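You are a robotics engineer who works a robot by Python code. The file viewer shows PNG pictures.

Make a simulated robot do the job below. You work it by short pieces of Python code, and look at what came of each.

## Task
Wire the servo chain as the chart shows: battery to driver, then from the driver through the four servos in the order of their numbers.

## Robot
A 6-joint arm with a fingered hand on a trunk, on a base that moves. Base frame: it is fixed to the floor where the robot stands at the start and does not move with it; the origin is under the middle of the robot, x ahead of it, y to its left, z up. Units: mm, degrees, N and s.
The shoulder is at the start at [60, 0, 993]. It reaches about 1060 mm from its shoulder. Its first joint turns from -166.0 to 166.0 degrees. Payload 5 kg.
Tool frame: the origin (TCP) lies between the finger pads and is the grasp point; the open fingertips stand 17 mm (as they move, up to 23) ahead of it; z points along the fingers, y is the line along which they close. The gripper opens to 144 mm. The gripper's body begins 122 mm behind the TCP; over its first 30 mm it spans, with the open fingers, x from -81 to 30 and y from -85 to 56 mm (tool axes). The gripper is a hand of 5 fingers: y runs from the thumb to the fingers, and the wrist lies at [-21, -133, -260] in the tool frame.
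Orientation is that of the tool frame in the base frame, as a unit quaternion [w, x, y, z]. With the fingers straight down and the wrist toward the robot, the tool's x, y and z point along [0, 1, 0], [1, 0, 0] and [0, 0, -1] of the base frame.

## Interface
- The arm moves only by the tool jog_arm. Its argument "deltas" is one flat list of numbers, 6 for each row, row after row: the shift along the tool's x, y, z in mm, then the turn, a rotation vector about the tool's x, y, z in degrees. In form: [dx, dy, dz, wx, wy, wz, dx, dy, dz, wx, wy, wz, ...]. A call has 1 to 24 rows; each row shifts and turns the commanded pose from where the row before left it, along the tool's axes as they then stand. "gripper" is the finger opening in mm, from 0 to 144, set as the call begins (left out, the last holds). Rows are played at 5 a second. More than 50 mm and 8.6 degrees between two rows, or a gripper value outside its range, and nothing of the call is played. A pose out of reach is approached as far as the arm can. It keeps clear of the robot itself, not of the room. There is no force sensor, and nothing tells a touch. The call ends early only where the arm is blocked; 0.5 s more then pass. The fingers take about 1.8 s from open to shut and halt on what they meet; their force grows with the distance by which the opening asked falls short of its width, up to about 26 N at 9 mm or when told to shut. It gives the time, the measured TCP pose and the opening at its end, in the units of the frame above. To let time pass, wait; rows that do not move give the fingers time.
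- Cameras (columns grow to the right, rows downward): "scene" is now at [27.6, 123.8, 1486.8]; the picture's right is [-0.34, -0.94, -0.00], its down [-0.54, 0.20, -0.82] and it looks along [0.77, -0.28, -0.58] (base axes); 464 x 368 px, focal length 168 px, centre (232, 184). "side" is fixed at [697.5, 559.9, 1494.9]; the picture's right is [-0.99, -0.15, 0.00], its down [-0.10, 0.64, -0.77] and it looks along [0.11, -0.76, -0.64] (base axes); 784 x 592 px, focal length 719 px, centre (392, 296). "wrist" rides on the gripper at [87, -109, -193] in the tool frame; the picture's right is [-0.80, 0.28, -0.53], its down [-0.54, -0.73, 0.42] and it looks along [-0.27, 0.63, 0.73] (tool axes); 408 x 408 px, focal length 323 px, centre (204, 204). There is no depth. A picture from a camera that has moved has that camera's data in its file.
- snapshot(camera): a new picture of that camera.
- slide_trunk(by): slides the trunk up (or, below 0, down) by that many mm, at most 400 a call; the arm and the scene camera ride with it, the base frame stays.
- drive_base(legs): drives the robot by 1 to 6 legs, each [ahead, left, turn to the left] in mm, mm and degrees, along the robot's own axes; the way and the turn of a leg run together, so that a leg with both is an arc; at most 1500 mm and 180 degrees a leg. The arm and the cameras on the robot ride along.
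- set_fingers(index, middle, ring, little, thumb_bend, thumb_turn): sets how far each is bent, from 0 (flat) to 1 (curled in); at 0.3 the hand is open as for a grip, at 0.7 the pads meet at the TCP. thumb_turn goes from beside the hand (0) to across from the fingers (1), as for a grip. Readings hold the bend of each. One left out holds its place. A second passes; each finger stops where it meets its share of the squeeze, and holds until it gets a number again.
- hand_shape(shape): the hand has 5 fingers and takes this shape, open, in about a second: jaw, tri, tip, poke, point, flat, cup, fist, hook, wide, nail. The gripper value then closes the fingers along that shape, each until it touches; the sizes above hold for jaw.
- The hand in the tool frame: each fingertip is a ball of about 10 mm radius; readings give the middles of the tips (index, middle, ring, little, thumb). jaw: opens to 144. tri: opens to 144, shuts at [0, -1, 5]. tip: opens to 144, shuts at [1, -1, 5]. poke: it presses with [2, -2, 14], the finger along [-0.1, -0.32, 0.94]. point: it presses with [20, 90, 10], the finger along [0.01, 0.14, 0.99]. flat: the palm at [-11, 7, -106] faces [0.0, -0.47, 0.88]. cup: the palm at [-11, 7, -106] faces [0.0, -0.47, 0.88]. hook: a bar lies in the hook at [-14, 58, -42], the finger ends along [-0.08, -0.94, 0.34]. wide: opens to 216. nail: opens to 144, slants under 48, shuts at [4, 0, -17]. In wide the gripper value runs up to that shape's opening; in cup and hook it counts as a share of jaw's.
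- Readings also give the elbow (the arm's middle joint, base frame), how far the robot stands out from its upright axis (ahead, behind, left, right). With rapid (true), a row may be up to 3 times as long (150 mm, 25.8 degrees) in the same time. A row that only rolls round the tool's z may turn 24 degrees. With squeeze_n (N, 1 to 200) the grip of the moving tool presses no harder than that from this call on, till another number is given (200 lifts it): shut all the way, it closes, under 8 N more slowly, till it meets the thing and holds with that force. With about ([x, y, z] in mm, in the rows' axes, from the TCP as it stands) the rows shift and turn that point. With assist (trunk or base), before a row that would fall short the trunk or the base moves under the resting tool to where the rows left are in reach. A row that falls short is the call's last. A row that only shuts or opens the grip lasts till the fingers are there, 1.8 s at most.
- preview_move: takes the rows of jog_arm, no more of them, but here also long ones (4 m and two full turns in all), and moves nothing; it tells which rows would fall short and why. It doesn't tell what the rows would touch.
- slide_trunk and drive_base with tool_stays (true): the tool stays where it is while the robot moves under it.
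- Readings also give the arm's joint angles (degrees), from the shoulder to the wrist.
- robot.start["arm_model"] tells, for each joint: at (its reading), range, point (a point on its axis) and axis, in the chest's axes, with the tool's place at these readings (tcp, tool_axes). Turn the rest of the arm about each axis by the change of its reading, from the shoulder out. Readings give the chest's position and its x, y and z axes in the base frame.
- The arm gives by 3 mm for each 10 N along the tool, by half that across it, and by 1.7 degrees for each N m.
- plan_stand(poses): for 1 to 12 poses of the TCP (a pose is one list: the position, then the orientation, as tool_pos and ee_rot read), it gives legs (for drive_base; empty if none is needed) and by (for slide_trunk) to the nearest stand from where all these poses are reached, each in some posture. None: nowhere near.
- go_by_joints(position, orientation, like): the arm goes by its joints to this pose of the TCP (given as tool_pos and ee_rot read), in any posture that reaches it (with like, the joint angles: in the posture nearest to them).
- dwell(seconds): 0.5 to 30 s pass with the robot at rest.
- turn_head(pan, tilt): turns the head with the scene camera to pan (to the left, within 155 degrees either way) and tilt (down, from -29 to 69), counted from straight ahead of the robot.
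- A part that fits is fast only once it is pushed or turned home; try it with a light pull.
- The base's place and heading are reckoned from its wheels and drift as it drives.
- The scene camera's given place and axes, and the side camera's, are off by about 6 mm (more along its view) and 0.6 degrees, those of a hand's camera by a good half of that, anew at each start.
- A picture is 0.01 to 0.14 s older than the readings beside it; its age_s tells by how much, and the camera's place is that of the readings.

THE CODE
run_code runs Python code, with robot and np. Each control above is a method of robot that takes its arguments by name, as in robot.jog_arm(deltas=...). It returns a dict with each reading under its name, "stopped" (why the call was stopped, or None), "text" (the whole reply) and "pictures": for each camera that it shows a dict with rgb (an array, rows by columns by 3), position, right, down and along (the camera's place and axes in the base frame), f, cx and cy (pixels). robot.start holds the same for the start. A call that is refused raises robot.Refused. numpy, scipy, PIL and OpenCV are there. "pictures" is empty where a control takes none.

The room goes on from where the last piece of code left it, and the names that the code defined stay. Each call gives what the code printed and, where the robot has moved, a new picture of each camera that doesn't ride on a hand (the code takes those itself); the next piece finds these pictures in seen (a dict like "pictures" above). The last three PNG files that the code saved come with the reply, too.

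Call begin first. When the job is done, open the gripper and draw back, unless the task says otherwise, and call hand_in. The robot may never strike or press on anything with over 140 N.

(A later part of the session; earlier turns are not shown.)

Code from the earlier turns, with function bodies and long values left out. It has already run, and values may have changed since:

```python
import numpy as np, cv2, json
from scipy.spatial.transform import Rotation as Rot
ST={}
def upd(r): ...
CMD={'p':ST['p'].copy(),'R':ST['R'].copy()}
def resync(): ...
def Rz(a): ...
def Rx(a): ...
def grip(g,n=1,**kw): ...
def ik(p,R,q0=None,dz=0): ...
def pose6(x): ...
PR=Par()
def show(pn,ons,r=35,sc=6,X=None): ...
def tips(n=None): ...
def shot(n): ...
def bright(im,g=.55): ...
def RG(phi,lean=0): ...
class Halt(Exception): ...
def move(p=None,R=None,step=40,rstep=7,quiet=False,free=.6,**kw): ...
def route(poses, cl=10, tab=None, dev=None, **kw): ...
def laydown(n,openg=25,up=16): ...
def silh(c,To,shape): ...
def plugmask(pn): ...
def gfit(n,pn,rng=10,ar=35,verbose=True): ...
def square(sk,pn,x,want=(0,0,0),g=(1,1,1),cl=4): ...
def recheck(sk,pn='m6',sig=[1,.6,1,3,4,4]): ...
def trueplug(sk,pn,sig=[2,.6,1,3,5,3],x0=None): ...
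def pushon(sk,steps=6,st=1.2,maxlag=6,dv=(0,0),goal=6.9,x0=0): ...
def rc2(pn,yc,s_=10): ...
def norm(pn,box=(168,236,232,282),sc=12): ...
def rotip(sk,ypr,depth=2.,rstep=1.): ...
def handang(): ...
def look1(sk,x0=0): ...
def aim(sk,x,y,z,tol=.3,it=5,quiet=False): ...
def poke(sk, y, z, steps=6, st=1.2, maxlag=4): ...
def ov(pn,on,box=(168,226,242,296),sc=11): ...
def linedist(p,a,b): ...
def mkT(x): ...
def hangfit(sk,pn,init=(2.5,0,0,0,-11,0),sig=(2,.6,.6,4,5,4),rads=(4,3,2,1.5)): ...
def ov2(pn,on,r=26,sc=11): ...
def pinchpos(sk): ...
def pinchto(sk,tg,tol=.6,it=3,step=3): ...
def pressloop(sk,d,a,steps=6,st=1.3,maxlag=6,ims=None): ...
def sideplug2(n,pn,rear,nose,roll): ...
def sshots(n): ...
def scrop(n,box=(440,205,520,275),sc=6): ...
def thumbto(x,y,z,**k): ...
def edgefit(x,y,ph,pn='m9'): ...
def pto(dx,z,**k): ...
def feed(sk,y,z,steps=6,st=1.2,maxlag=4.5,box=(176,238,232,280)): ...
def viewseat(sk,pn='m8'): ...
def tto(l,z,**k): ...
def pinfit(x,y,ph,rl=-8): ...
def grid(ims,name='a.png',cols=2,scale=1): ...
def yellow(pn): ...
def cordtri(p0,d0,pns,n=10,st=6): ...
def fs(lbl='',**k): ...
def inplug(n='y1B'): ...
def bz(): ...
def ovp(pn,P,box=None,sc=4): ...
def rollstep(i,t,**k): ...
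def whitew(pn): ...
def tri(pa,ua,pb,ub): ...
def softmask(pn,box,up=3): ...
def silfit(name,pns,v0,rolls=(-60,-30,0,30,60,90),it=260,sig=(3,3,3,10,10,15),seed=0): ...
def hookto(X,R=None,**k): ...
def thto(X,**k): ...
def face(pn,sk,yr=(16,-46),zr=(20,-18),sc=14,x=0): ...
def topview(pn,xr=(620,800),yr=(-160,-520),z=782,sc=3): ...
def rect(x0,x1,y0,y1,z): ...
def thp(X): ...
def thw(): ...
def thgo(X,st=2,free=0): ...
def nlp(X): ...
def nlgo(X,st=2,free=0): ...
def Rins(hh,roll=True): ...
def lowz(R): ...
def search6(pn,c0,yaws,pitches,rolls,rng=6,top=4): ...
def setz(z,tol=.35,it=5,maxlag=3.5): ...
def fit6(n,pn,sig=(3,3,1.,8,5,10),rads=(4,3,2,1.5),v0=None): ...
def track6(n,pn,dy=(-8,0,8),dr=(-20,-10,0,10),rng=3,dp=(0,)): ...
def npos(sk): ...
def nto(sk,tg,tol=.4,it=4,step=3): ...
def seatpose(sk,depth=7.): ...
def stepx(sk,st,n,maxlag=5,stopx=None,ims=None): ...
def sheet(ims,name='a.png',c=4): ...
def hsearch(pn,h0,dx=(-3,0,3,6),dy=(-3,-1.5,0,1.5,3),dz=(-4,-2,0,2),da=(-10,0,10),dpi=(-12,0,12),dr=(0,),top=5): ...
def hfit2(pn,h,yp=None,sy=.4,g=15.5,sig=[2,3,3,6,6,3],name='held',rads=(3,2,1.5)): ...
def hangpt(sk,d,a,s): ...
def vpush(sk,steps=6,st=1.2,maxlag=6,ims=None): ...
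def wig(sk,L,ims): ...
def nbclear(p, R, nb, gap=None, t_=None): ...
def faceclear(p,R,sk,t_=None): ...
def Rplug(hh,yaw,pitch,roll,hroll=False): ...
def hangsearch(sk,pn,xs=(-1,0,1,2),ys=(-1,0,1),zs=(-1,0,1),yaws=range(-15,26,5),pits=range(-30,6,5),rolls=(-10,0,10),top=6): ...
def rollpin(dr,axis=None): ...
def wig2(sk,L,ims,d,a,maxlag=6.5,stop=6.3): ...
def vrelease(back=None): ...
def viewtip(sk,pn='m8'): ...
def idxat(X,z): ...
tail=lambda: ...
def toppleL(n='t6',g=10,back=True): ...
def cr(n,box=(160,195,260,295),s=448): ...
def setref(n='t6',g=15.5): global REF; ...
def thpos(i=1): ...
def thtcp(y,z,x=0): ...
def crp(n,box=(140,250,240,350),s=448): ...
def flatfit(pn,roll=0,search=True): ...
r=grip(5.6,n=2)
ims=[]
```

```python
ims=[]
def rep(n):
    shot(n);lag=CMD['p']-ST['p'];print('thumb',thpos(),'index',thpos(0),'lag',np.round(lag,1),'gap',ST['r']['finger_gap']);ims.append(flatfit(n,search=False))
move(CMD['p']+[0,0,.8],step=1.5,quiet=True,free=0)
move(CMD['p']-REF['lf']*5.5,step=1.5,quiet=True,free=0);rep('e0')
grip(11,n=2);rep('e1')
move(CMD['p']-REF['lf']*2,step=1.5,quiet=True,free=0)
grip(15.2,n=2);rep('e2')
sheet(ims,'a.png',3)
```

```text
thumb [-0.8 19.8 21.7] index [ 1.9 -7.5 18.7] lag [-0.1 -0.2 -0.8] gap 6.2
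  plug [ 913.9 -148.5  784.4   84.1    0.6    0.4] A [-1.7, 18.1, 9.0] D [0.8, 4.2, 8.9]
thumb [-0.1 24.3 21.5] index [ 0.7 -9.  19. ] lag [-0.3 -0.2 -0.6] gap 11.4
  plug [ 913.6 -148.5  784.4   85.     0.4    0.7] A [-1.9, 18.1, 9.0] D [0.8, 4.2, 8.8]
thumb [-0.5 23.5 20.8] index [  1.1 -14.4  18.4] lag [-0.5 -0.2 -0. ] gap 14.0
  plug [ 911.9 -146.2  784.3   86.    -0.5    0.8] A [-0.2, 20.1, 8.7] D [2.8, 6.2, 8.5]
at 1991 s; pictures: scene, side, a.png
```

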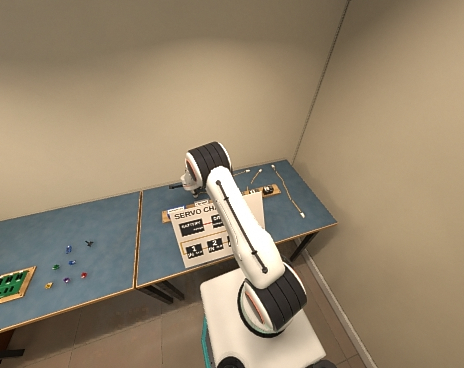

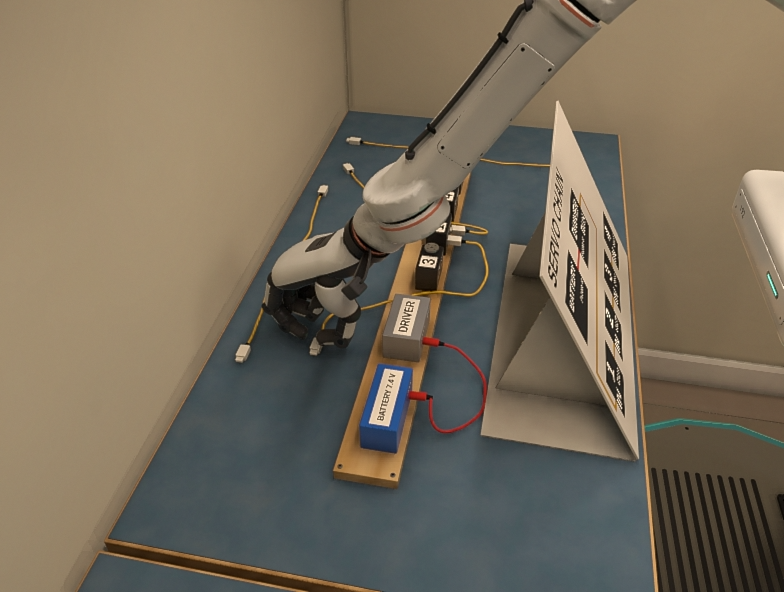

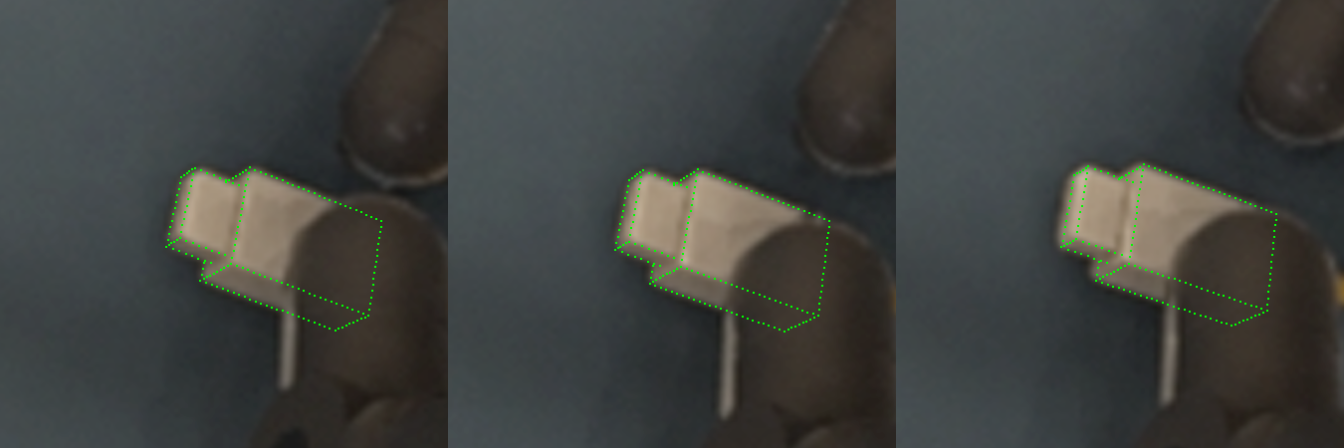

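```python
print(ST['r']['joint angles'])
for ro in (0,8):
    q=None
    for ph in (74,77,80,83,86):
        q,e=ik(ST['p'],RG(ph)@Rx(ro),q);print(ro,ph,np.round(q,0),round(e,2))
```

```text
[-12.0, 53.3, 0.0, 91.1, -88.2, 19.0, 101.1]
0 74 [-12.  53.   0.  91. -89.  19. 102.] 0.0
0 77 [-11.  53.   0.  92. -92.  16. 103.] 0.0
0 80 [-11.  53.   0.  92. -95.  14. 104.] 0.0
0 83 [-10.  53.   0.  92. -99.  12. 106.] 0.0
0 86 [  -9.   53.    0.   92. -104.    9.  110.] 0.0
8 74 [-10.  55.   0.  84. -47.  22.  58.] 0.0
8 77 [-10.  55.   0.  84. -44.  20.  53.] 0.0
8 80 [ -9.  55.   0.  84. -40.  18.  47.] 0.0
8 83 [ -9.  55.   0.  84. -36.  17.  40.] 0.0
8 86 [ -8.  55.   0.  84. -30.  15.  32.] 0.0
at 1991 s; pictures: none, as the robot has not moved
```

```python
def aboutpt(R1,pt,n=12,dp=(0,0,0)):
    X=CMD['p']+CMD['R']@pt;R0=CMD['R'].copy();rv=Rot.from_matrix(R1@R0.T).as_rotvec();rows=[];p0=CMD['p'].copy();Rc=R0
    for i in range(1,n+1):
        Ri=Rot.from_rotvec(rv*i/n).as_matrix()@R0;pi=X+np.array(dp)*i/n-Ri@pt
        rows.append(np.r_[Rc.T@(pi-p0),np.degrees(Rot.from_matrix(Rc.T@Ri).as_rotvec())]);p0=pi;Rc=Ri
    r=upd(robot.jog_arm(deltas=[float(x) for x in np.ravel(rows)]));CMD['p']=p0;CMD['R']=Rc
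    if r.get('stopped'): print(r['text'][:300]);resync();raise Halt('stop')
THT=np.array([3.5,-8.3,-5.5]);ims=[]
move(CMD['p']+[0,0,-.6],step=1.5,quiet=True,free=0)
aboutpt(RG(78)@Rx(3.5),THT,14);rep('e0')
aboutpt(RG(82)@Rx(7),THT,14);rep('e1');print(ST['r']['joint angles'])
sheet(ims,'a.png',2)
```

```text
thumb [-1.4 21.9 22.8] index [  2.5 -15.1  18.9] lag [-0.7  0.3 -2.6] gap 15.5
  plug [ 913.6 -147.   784.4   87.2    0.5    0.7] A [-0.6, 17.9, 9.0] D [2.7, 4.1, 8.8]
thumb [-2.7 20.8 23.5] index [  3.9 -15.6  17.2] lag [-0.7  1.1 -2.7] gap 15.5
  plug [ 913.1 -147.4  784.4   87.1    0.5    1.5] A [-1.0, 18.3, 9.1] D [2.2, 4.5, 8.7]
[-9.2, 54.5, 0.0, 85.8, -43.6, 15.6, 49.6]
at 1998 s; pictures: scene, side, a.png
```

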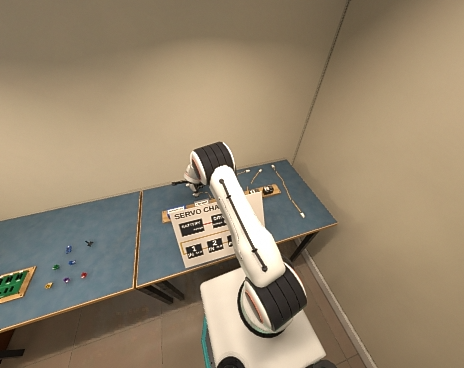

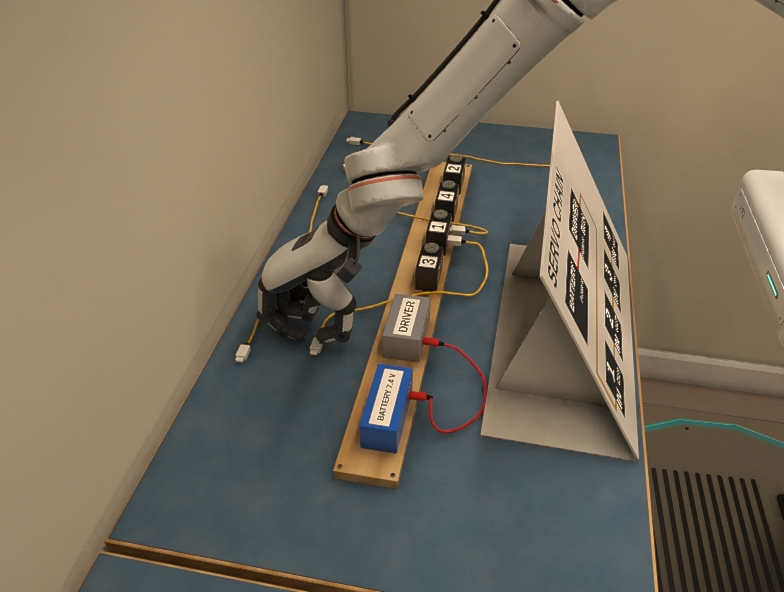

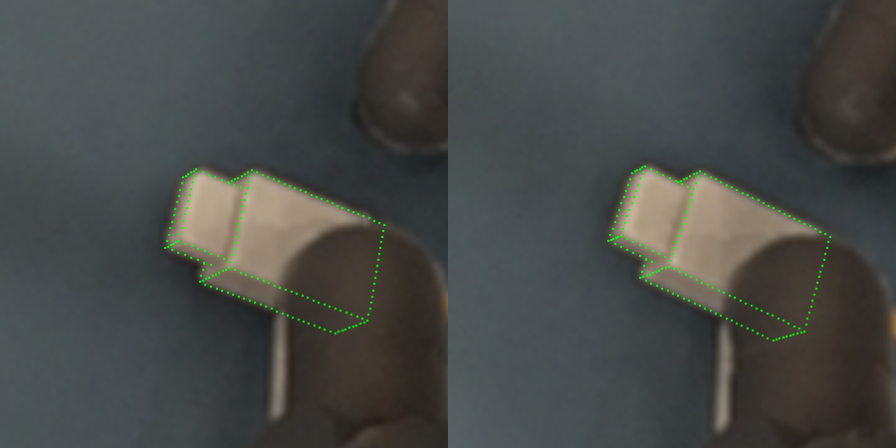

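```python
ims=[]
aboutpt(RG(86)@Rx(6),THT,10)
grip(13.8,n=2);rep('e0')
L=CMD['R']@[0,-1,0];L[2]=0;L/=np.linalg.norm(L)
for i in range(7):
    move(CMD['p']+L*(2 if i<2 else 1.2),step=1.2,quiet=True,free=0);rep('e%d'%(i+1))
    if (CMD['p']-ST['p'])[2]>-.9 and i>1: break
sheet(ims,'a.png',4)
```

```text
thumb [-2.7 20.4 22.3] index [  5.5 -13.9  15.9] lag [ 0.6  0.8 -1. ] gap 15.4
  plug [ 913.4 -146.7  784.4   87.5    0.5    0.8] A [-0.3, 18.1, 9.0] D [3.0, 4.3, 8.8]
thumb [-2.4 22.3 21.6] index [  5.9 -12.1  15.2] lag [ 0.2 -0.  -0.3] gap 14.7
  plug [ 911.1 -147.   784.3   87.4    0.5    1.1] A [-1.2, 20.2, 9.0] D [2.1, 6.4, 8.7]
thumb [-2.3 23.4 23.3] index [  5.9 -11.   16.9] lag [-0.7 -0.2 -2. ] gap 14.7
  plug [ 912.1 -147.5  784.4   83.8    0.3   -2.4] A [-1.3, 20.4, 8.6] D [1.1, 6.5, 9.2]
thumb [-2.7 25.1 22.8] index [ 5.5 -9.2 16.4] lag [-0.1 -0.2 -1.5] gap 14.7
  plug [ 911.1 -147.5  784.4   81.2    0.    -0.6] A [-1.4, 22.0, 8.7] D [0.4, 7.9, 8.9]
thumb [-4.3 25.9 21.4] index [ 3.9 -8.5 15.2] lag [-0.2  1.2 -0.2] gap 14.7
  plug [ 909.7 -148.7  784.4   83.8    0.    -0.3] A [-3.0, 22.3, 8.8] D [-0.6, 8.3, 8.8]
at 2003 s; pictures: scene, side, a.png
```

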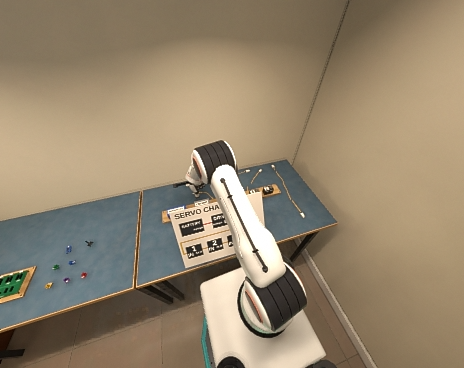

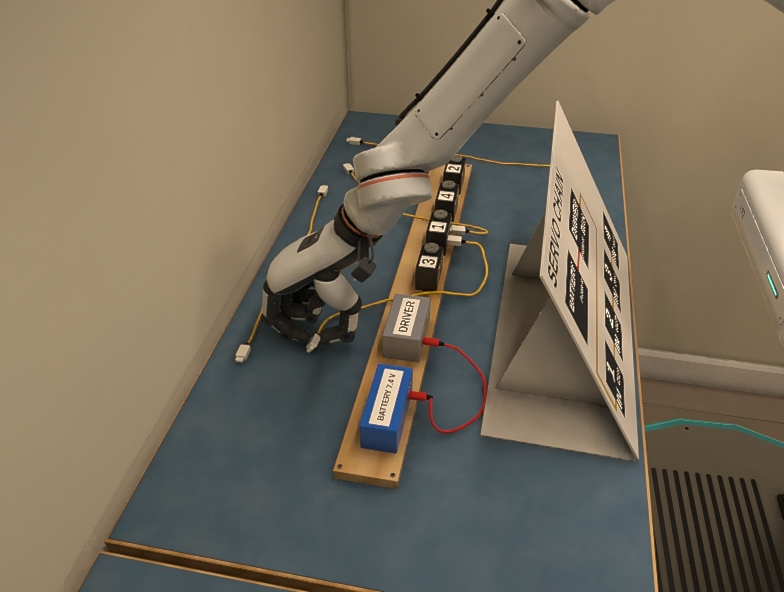

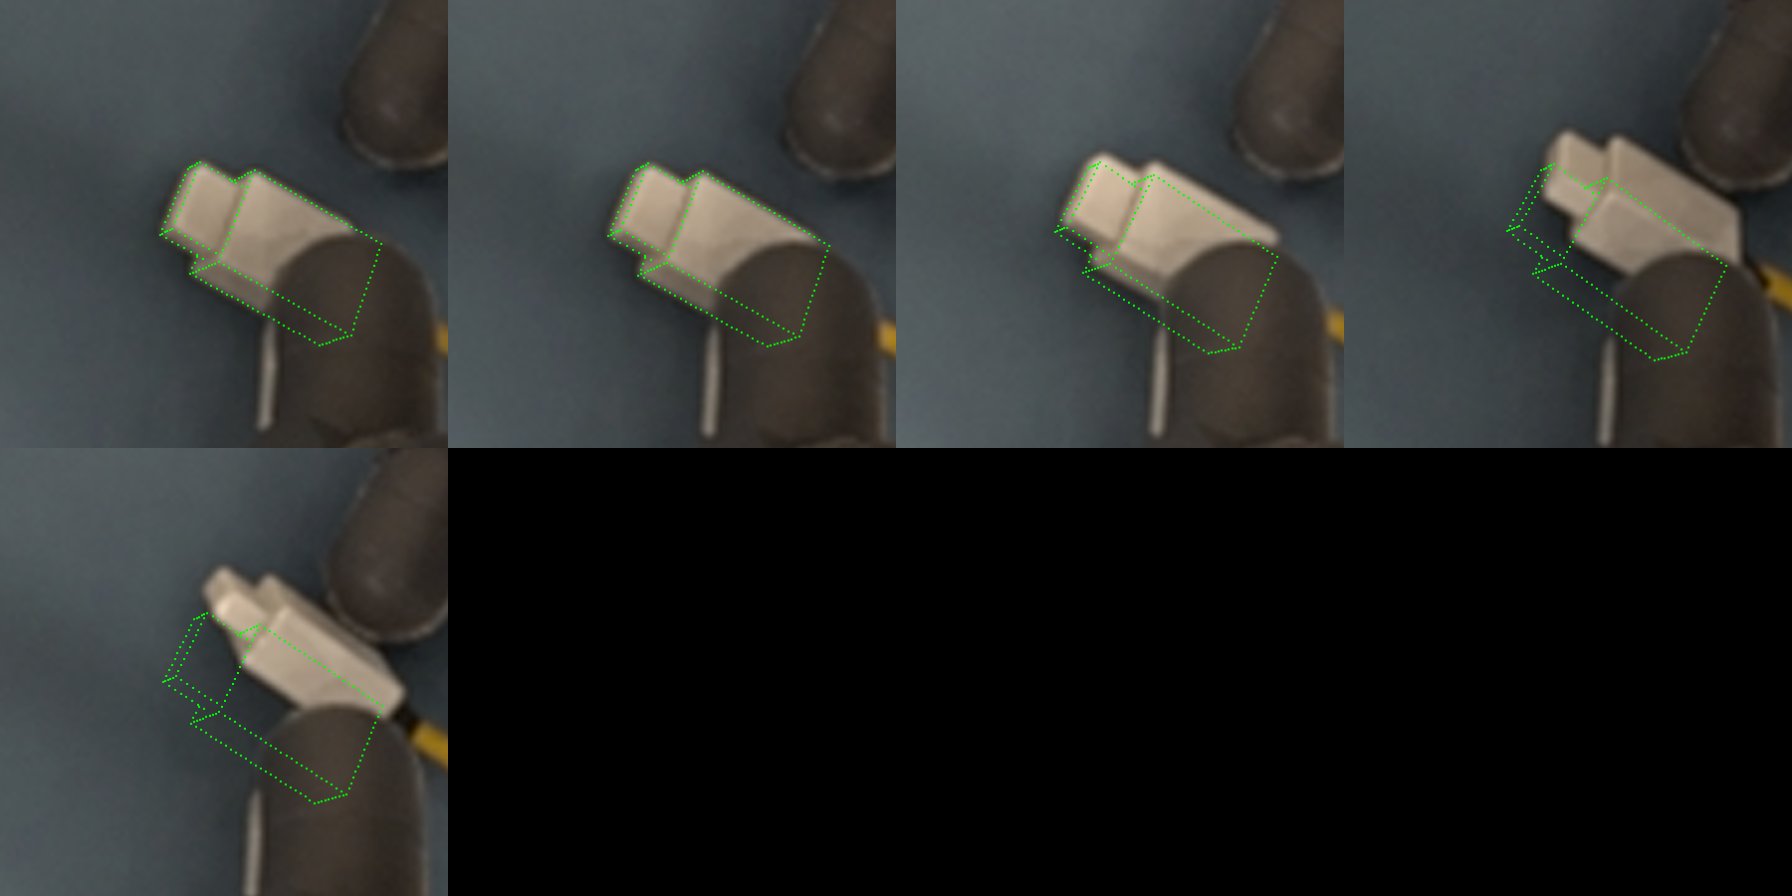

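```python
grip(22,n=2)
move(CMD['p']+[0,0,12],step=3,quiet=True,free=.5)
fw=Rz(86)@[1,0,0]
move(CMD['p']-fw*9,step=4,quiet=True,free=.5)
shot('j3');c=REF['C']+REF['lf']*3+REF['fw']*15
L_=search6('j3',c-fw*11,[72,80,88],[0],[50,60,70,80,90],9);print(np.round(L_[:3],1))
v=fit6('t6','j3',v0=L_[0][1:],sig=(3,3,.5,8,2,10),rads=(4,3,2,1.5));print(np.round(v,1))
sheet([bright(show('j3',['t6'],40,7),.8)],'a.png',1)
```

```text
[[ 609.   922.6 -151.4  788.3   80.     0.    50. ]
 [ 570.   922.6 -151.4  787.8   80.     0.    80. ]
 [ 566.   922.6 -151.4  788.2   80.     0.    70. ]]
[ 922.7 -151.1  788.3   80.5   -3.3   55.5]
at 2006 s; pictures: scene, side, a.png
```

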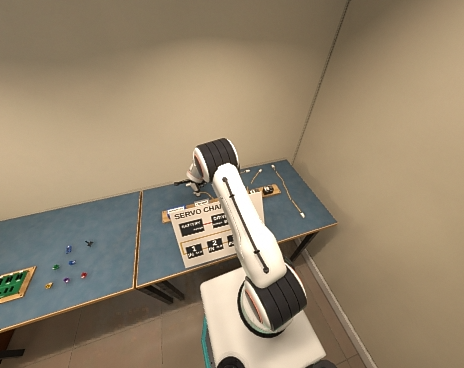

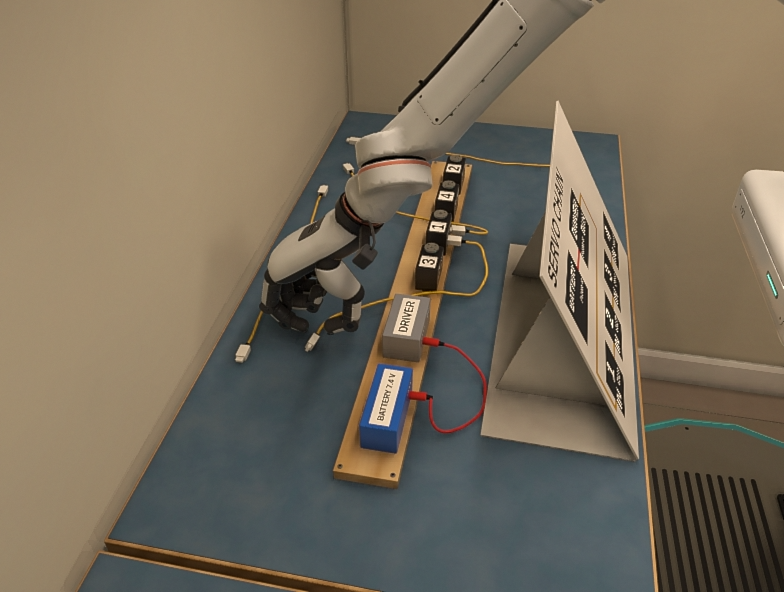

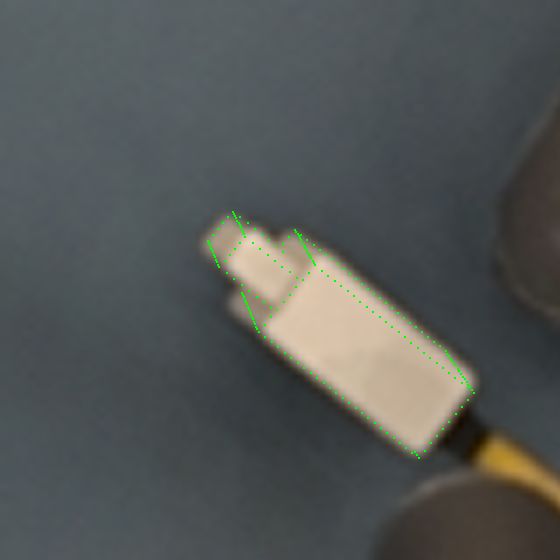

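```python
v=fit6('t6','j3',v0=[922.7,-151.1,788,80.5,0,63],sig=(3,3,.5,8,2,3),rads=(3,2,1.5));print(np.round(v,1))
setref();REF['R']=RG(83)@Rx(6);REF['lf']=Rz(83)@[0,1,0];REF['fw']=Rz(83)@[1,0,0]
grip(5.7,n=3);print(tips().tolist(),ST['r']['finger_gap']);TH9=np.array([3.3,-13.8,-18.3])
move(thtcp(-5,38),REF['R'],step=5,rstep=1,quiet=True,free=.5);move(thtcp(-5,29.5),REF['R'],step=3,quiet=True,free=.3)
ims=[];print(thpos(),thpos(0))
for i,(y,z) in enumerate([(-4,27.7),(-2,26.7),(.5,26.3),(3,25.5),(5.4,24.5),(8.2,23.6),(10.7,22.4),(12,22)]):
    move(thtcp(y,z),REF['R'],step=1.5,quiet=True,free=0);shot('d%d'%i);ims.append(crp('d%d'%i,(140,230,240,330)));print((y,z),thpos(),np.round(CMD['p']-ST['p'],1))
sheet(ims,'a.png',4)
```

```text
[ 923.2 -151.2  788.4   81.3   -3.5   61.6]
[[4.7, 13.0, -15.9], [2.9, -14.4, -17.9]] 6.8
[ 0.5 -3.5 29.6] [  2.3 -30.5  24.8]
(-4, 27.7) [ 0.3 -2.9 27.1] [ 0.4 -0.7  0.3]
(-2, 26.7) [ 0.5 -1.3 25.9] [-0.1 -0.9  0.5]
(0.5, 26.3) [-0.7  0.7 26.2] [-0.4  0.4 -0.2]
(3, 25.5) [-1.   2.9 24.9] [-0.7  0.8  0.3]
(5.4, 24.5) [-0.4  4.6 24.5] [-1.5  0.2 -0.3]
(8.2, 23.6) [-0.3  9.3 22.3] [ 0.4 -0.1  1. ]
(10.7, 22.4) [ 0.2  9.4 21.6] [-2.  -0.3  0.5]
(12, 22) [-0.4 12.2 20.7] [-0.5  0.1  1. ]
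at 2017 s; pictures: scene, side, a.png
```

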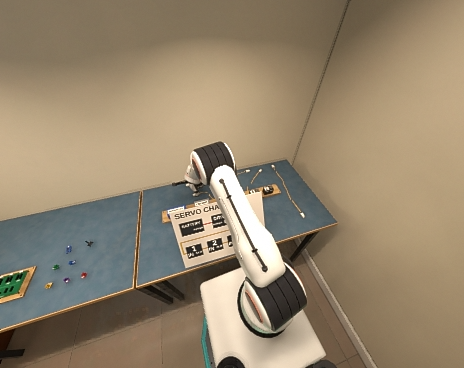

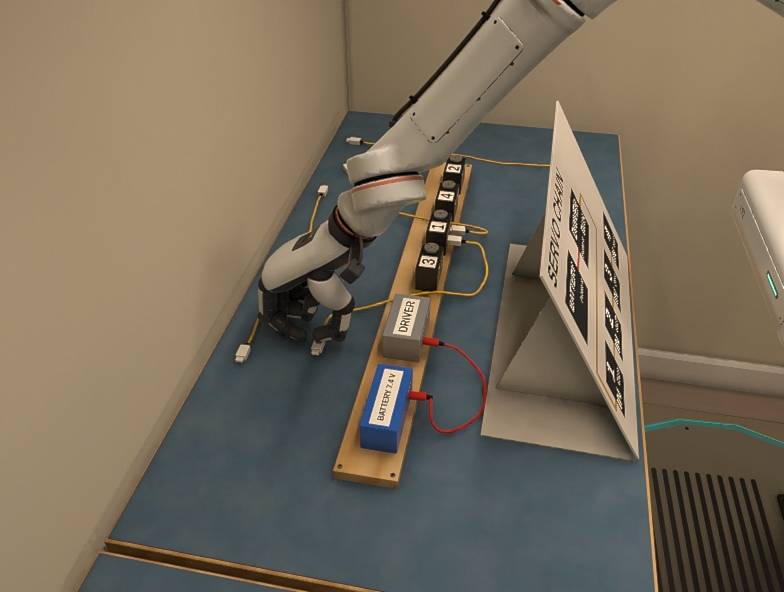

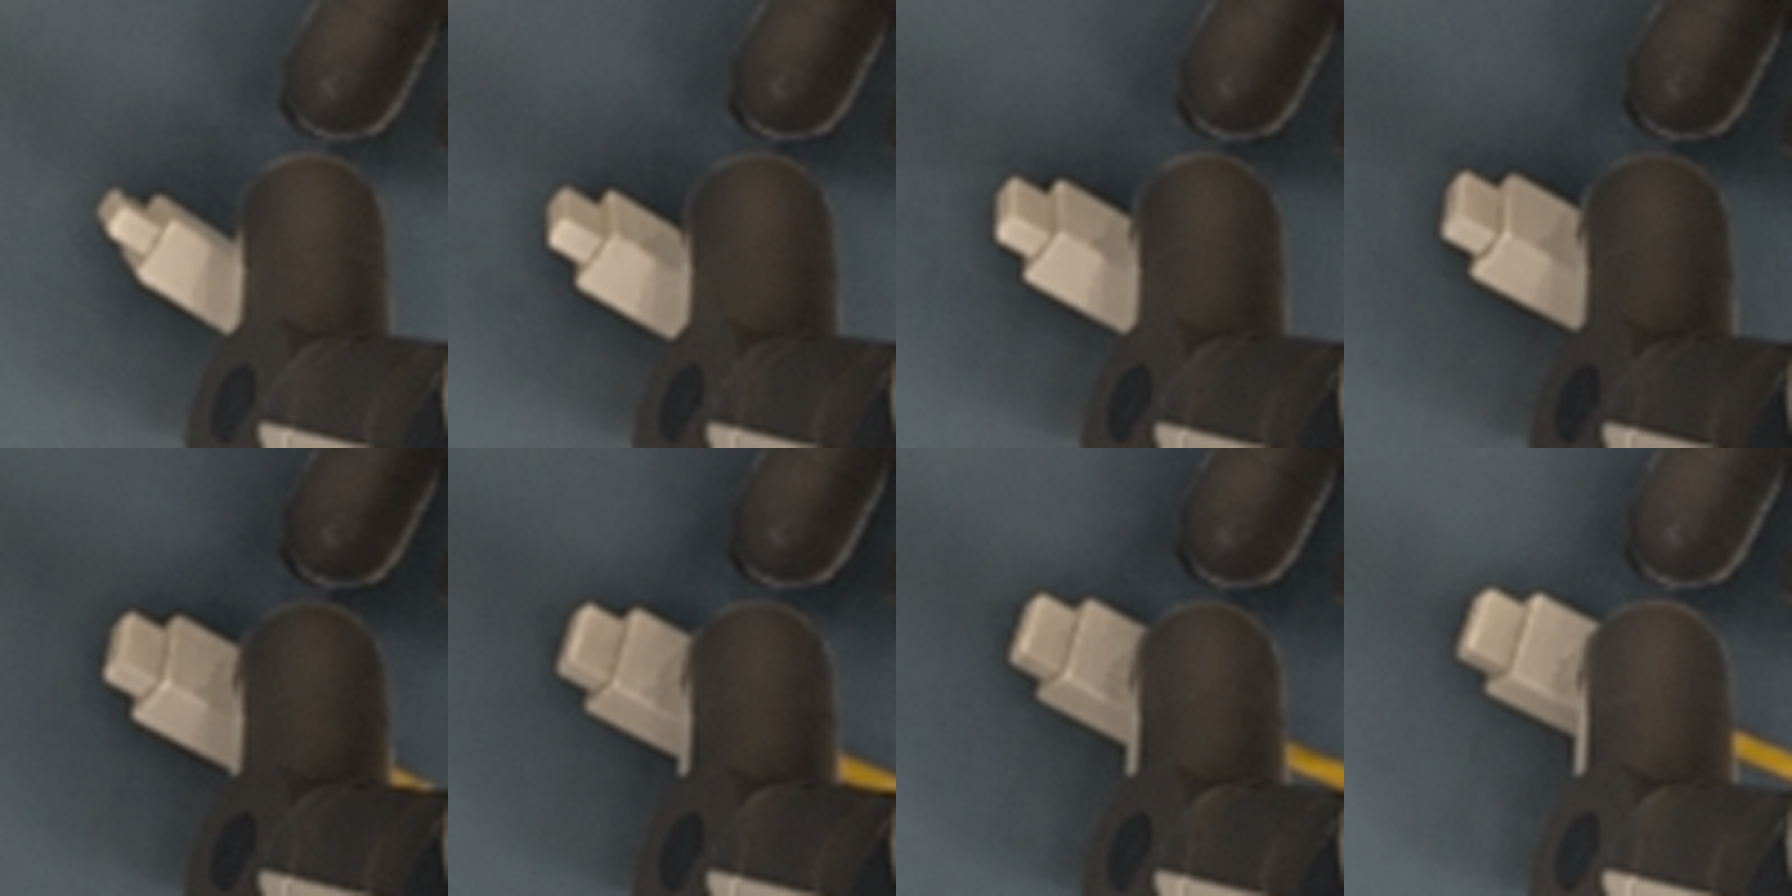

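```python
ims=[]
c=REF['C']+REF['lf']*9+REF['fw']*15.5;PR.v['t6']=np.array([c[0],c[1],784.4,87,0,0.])
ims.append(flatfit('d7',roll=4,search=False))
move(thtcp(13,21),REF['R'],step=1.5,quiet=True,free=0);rep('e0')
sheet(ims,'a.png',2)
```

```text
plug [ 911.8 -147.6  784.8   86.4    0.8    3.9] A [1.3, 16.7, 9.9] D [2.2, 2.5, 9.0]
thumb [ 0.3 12.9 21.5] index [  2.1 -14.2  16.7] lag [-0.9 -0.5 -0.8] gap 7.1
  plug [ 910.8 -146.   784.3   86.5    0.6   -0.4] A [2.7, 18.2, 8.8] D [3.6, 4.0, 8.9]
at 2017 s; pictures: scene, side, a.png
```

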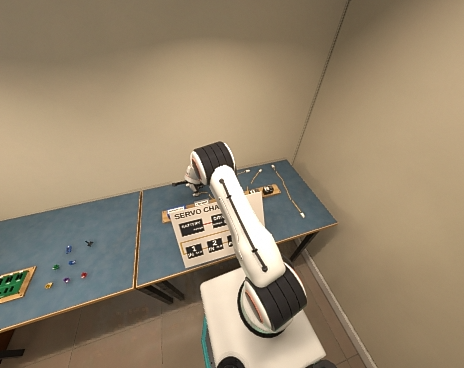

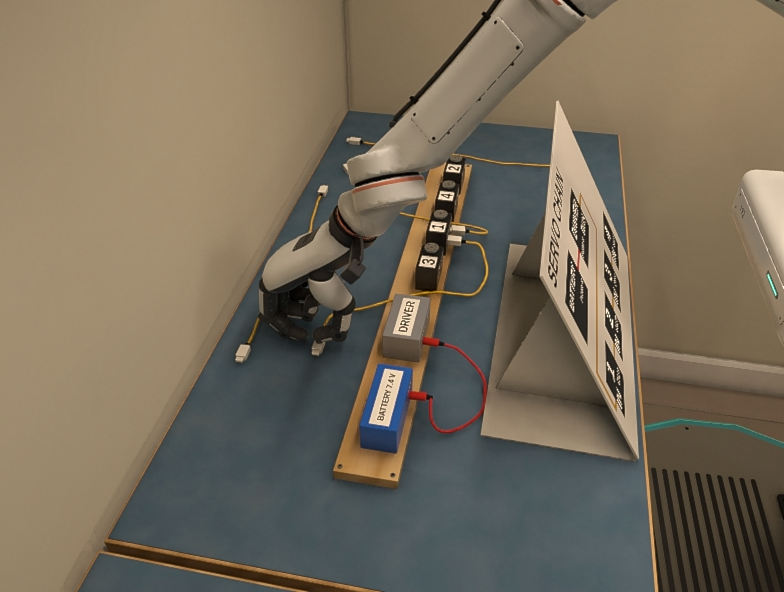

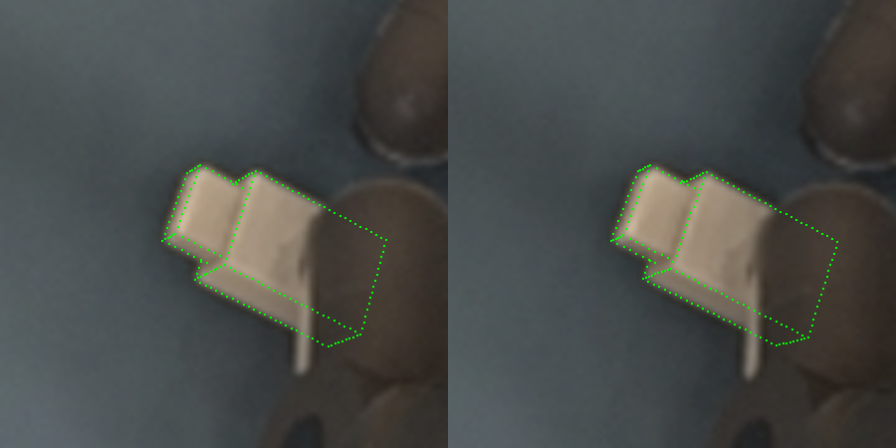

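```python
ims=[]
aboutpt(RG(86)@Rx(6),np.array([3.5,-7.5,-5]),8,dp=REF['fw']*1.5+REF['lf']*2.5+[0,0,.6]);rep('e0')
L=Rz(86)@[0,1,0]
move(CMD['p']+L*2.5,step=1.2,quiet=True,free=0);rep('e1')
move(CMD['p']+L*1.2+[0,0,-1.8],step=1.2,quiet=True,free=0);rep('e2')
move(CMD['p']+L*1.2,step=1.2,quiet=True,free=0);rep('e3')
sheet(ims,'a.png',4)
```

```text
thumb [ 1.1 16.  22. ] index [  4.4 -10.9  17.2] lag [-0.2 -0.3 -0.7] gap 6.5
  plug [ 909.7 -146.7  784.3   86.9    0.6    0.2] A [1.8, 19.0, 8.9] D [2.8, 4.9, 8.9]
thumb [ 0.2 17.8 23.1] index [ 3.5 -9.1 18.3] lag [-0.8  0.6 -1.8] gap 6.3
  plug [ 910.4 -146.2  784.4   86.8    0.5    0. ] A [2.4, 18.4, 8.9] D [3.3, 4.3, 8.9]
thumb [ 1.3 17.7 21.9] index [ 3.8 -8.  16. ] lag [-0.9  0.2 -1.3] gap 7.0
  plug [ 910.  -147.2  784.4   86.2    0.5    0.1] A [1.5, 18.8, 8.9] D [2.3, 4.7, 8.9]
thumb [-0.2 19.2 22.2] index [ 2.8 -7.1 16.9] lag [-1.1  1.1 -2.2] gap 7.0
  plug [ 910.9 -146.4  784.4   87.     0.4    0.4] A [2.2, 17.9, 8.9] D [3.2, 3.7, 8.8]
at 2021 s; pictures: scene, side, a.png
```

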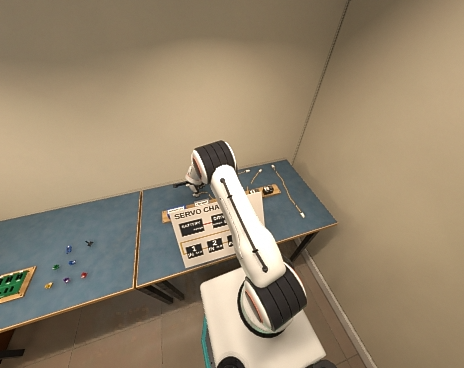

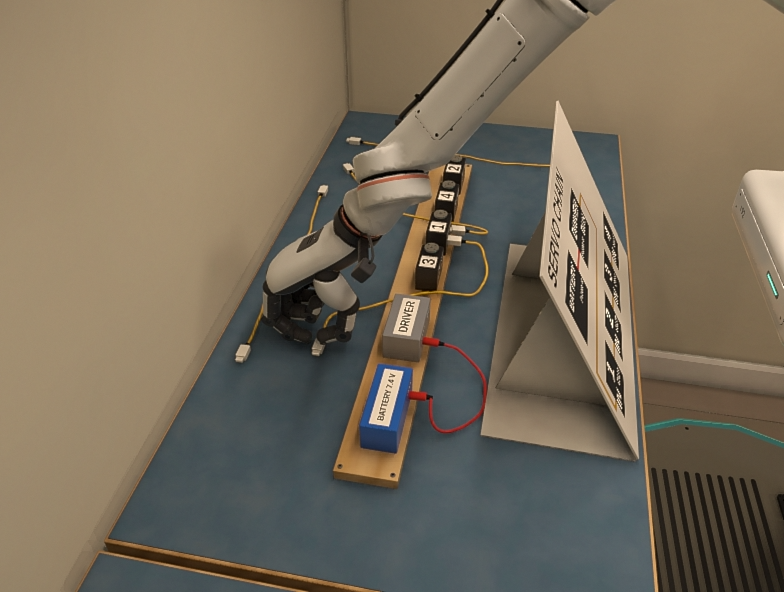

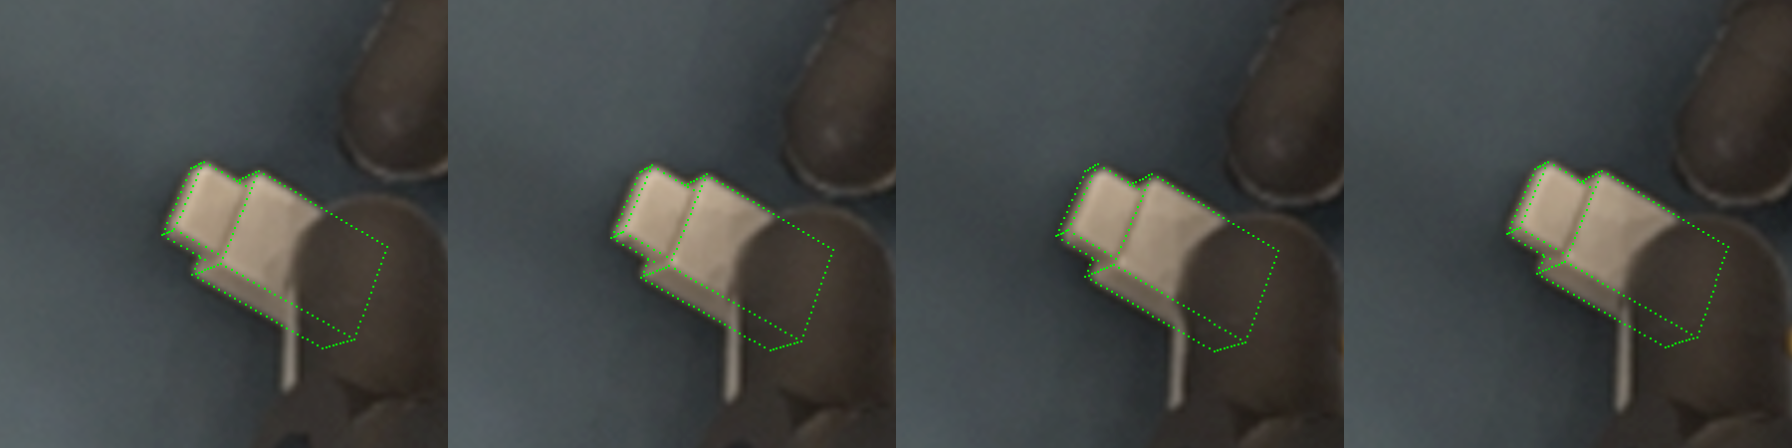

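```python
ims=[]
for i in range(5):
    move(CMD['p']+L*1.1+[0,0,-.7 if i==0 else 0],step=1.2,quiet=True,free=0);rep('e%d'%i)
    if thpos()[2]<20.5: break
sheet(ims,'a.png',3)
```

```text
thumb [ 0.  21.3 21.7] index [ 3.  -5.  16.4] lag [-0.2  0.7 -2.4] gap 7.1
  plug [ 909.1 -147.   784.3   87.1    0.3    0.5] A [1.5, 19.6, 8.9] D [2.5, 5.4, 8.8]
thumb [ 0.5 21.5 22.4] index [ 3.4 -4.8 17.1] lag [-1.1  0.4 -3.1] gap 7.0
  plug [ 909.5 -147.2  784.4   87.4    0.4    0.4] A [1.2, 19.1, 8.9] D [2.3, 4.9, 8.8]
thumb [ 0.4 21.6 22.5] index [ 3.4 -4.7 17.2] lag [-2.1  0.5 -3.2] gap 7.0
  plug [ 909.6 -147.3  784.4   87.4    0.4    0.4] A [1.2, 18.9, 8.9] D [2.3, 4.8, 8.8]
thumb [-0.2 22.5 22.6] index [ 2.7 -3.7 17.3] lag [-2.2  1.1 -3.3] gap 7.0
  plug [ 910.1 -146.3  784.4   87.7    0.3    0.3] A [2.2, 18.4, 8.9] D [3.4, 4.3, 8.8]
thumb [-0.6 27.1 22. ] index [ 2.3 -2.3 17.3] lag [-1.1  1.6 -3.1] gap 8.2
  plug [ 909.3 -147.5  784.4   80.6    0.1   -0.8] A [1.7, 21.2, 8.7] D [1.1, 7.0, 8.9]
at 2024 s; pictures: scene, side, a.png
```

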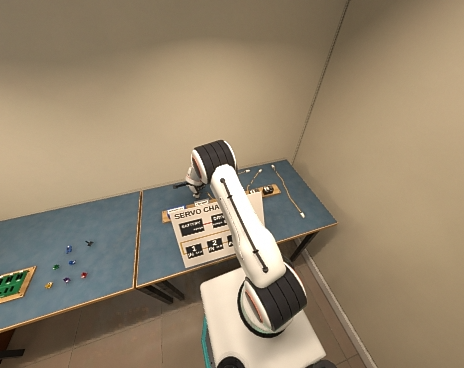

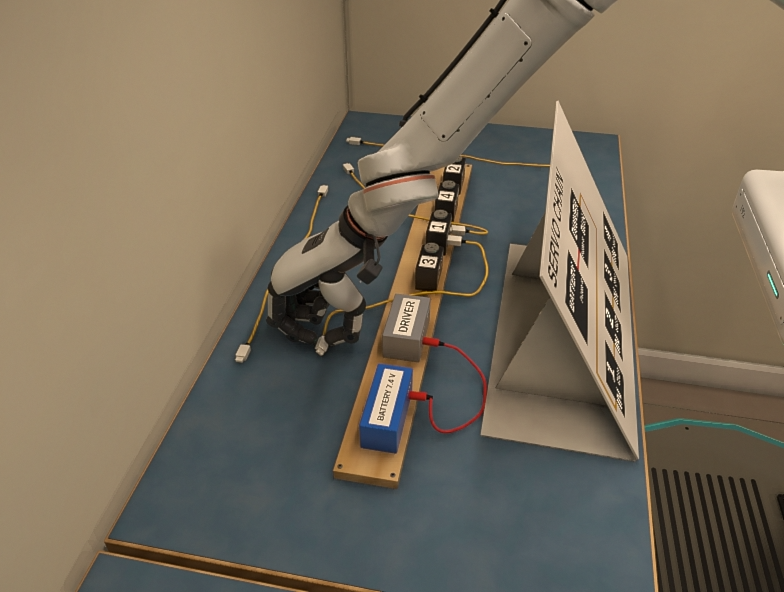

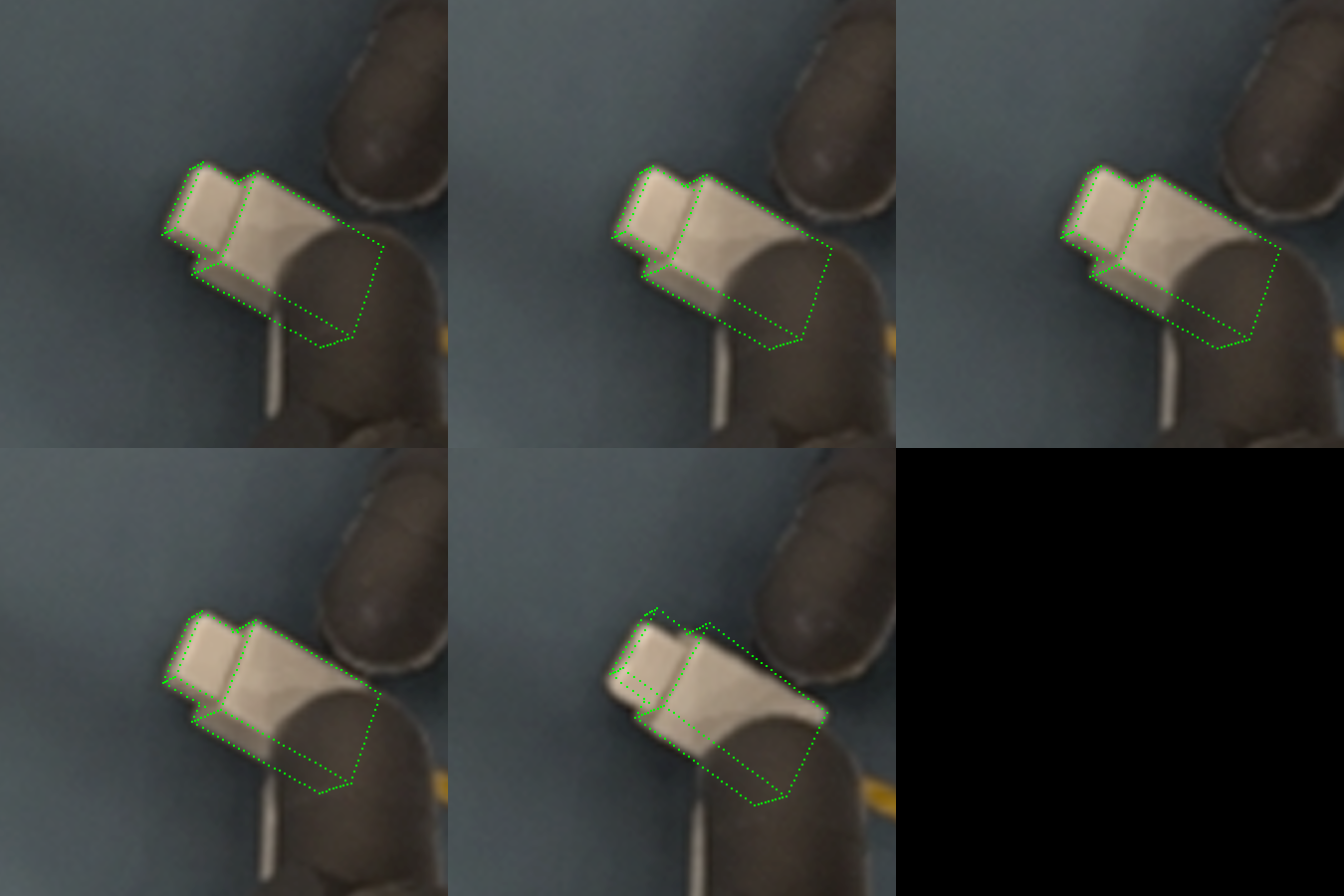

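```python
ims=[]
for ro,dy in ((0,3),(10,3),(-8,3)):
    c=np.array([910.1,-146.3,784.4])+L*dy;PR.v['t6']=np.array([c[0],c[1],784.4,84,0,0.])
    ims.append(flatfit('e4',roll=ro,search=False))
ims.append(crp('e4',(150,225,230,305)));ims.append(crp('e3',(150,225,230,305)))
sheet(ims,'a.png',3);print(tips().tolist())
```

```text
plug [ 907.5 -147.2  784.4   87.7    0.4  -19.9] A [0.9, 22.0, 6.2] D [2.0, 8.7, 11.1]
  plug [ 906.9 -146.7  785.5   84.4    0.2    9.4] A [1.8, 21.7, 11.1] D [2.2, 7.7, 8.8]
  plug [ 907.2 -146.8  785.3   87.8    0.4  -21. ] A [1.2, 22.4, 7.0] D [2.3, 9.2, 12.1]
[[5.0, 13.7, -16.2], [3.6, -16.2, -17.9]]
at 2024 s; pictures: a.png
```

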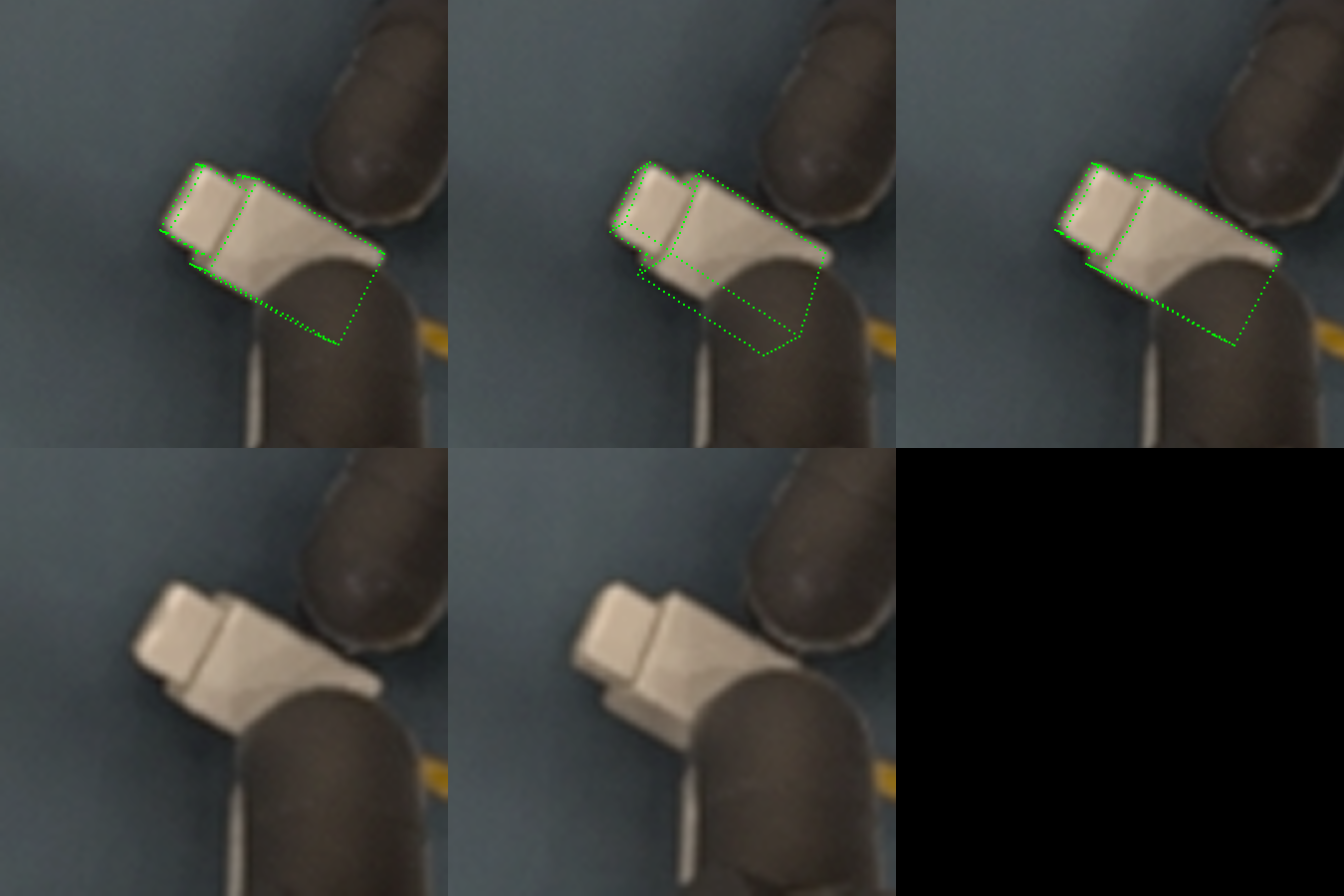

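```python
ims=[]
def rep2(n):
    shot(n);lag=CMD['p']-ST['p'];print('thumb',thpos(),'index',thpos(0),'lag',np.round(lag,1),'gap',ST['r']['finger_gap']);ims.append(crp(n,(150,225,230,305)))
move(CMD['p']+L*1.0+[0,0,-1.2],step=1.6,quiet=True,free=0,gripper=10.5);rep2('e0')
for i in range(3):
    if thpos()[2]<19: break
    move(CMD['p']+L*1.2+[0,0,-.7],step=1.6,quiet=True,free=0);rep2('e%d'%(i+1))
sheet(ims,'a.png',4)
```

```text
thumb [ 1.1 28.7 18.5] index [ 3.1 -0.8 14. ] lag [ 0.9 -0.4 -1.1] gap 10.5
at 2026 s; pictures: scene, side, a.png
```

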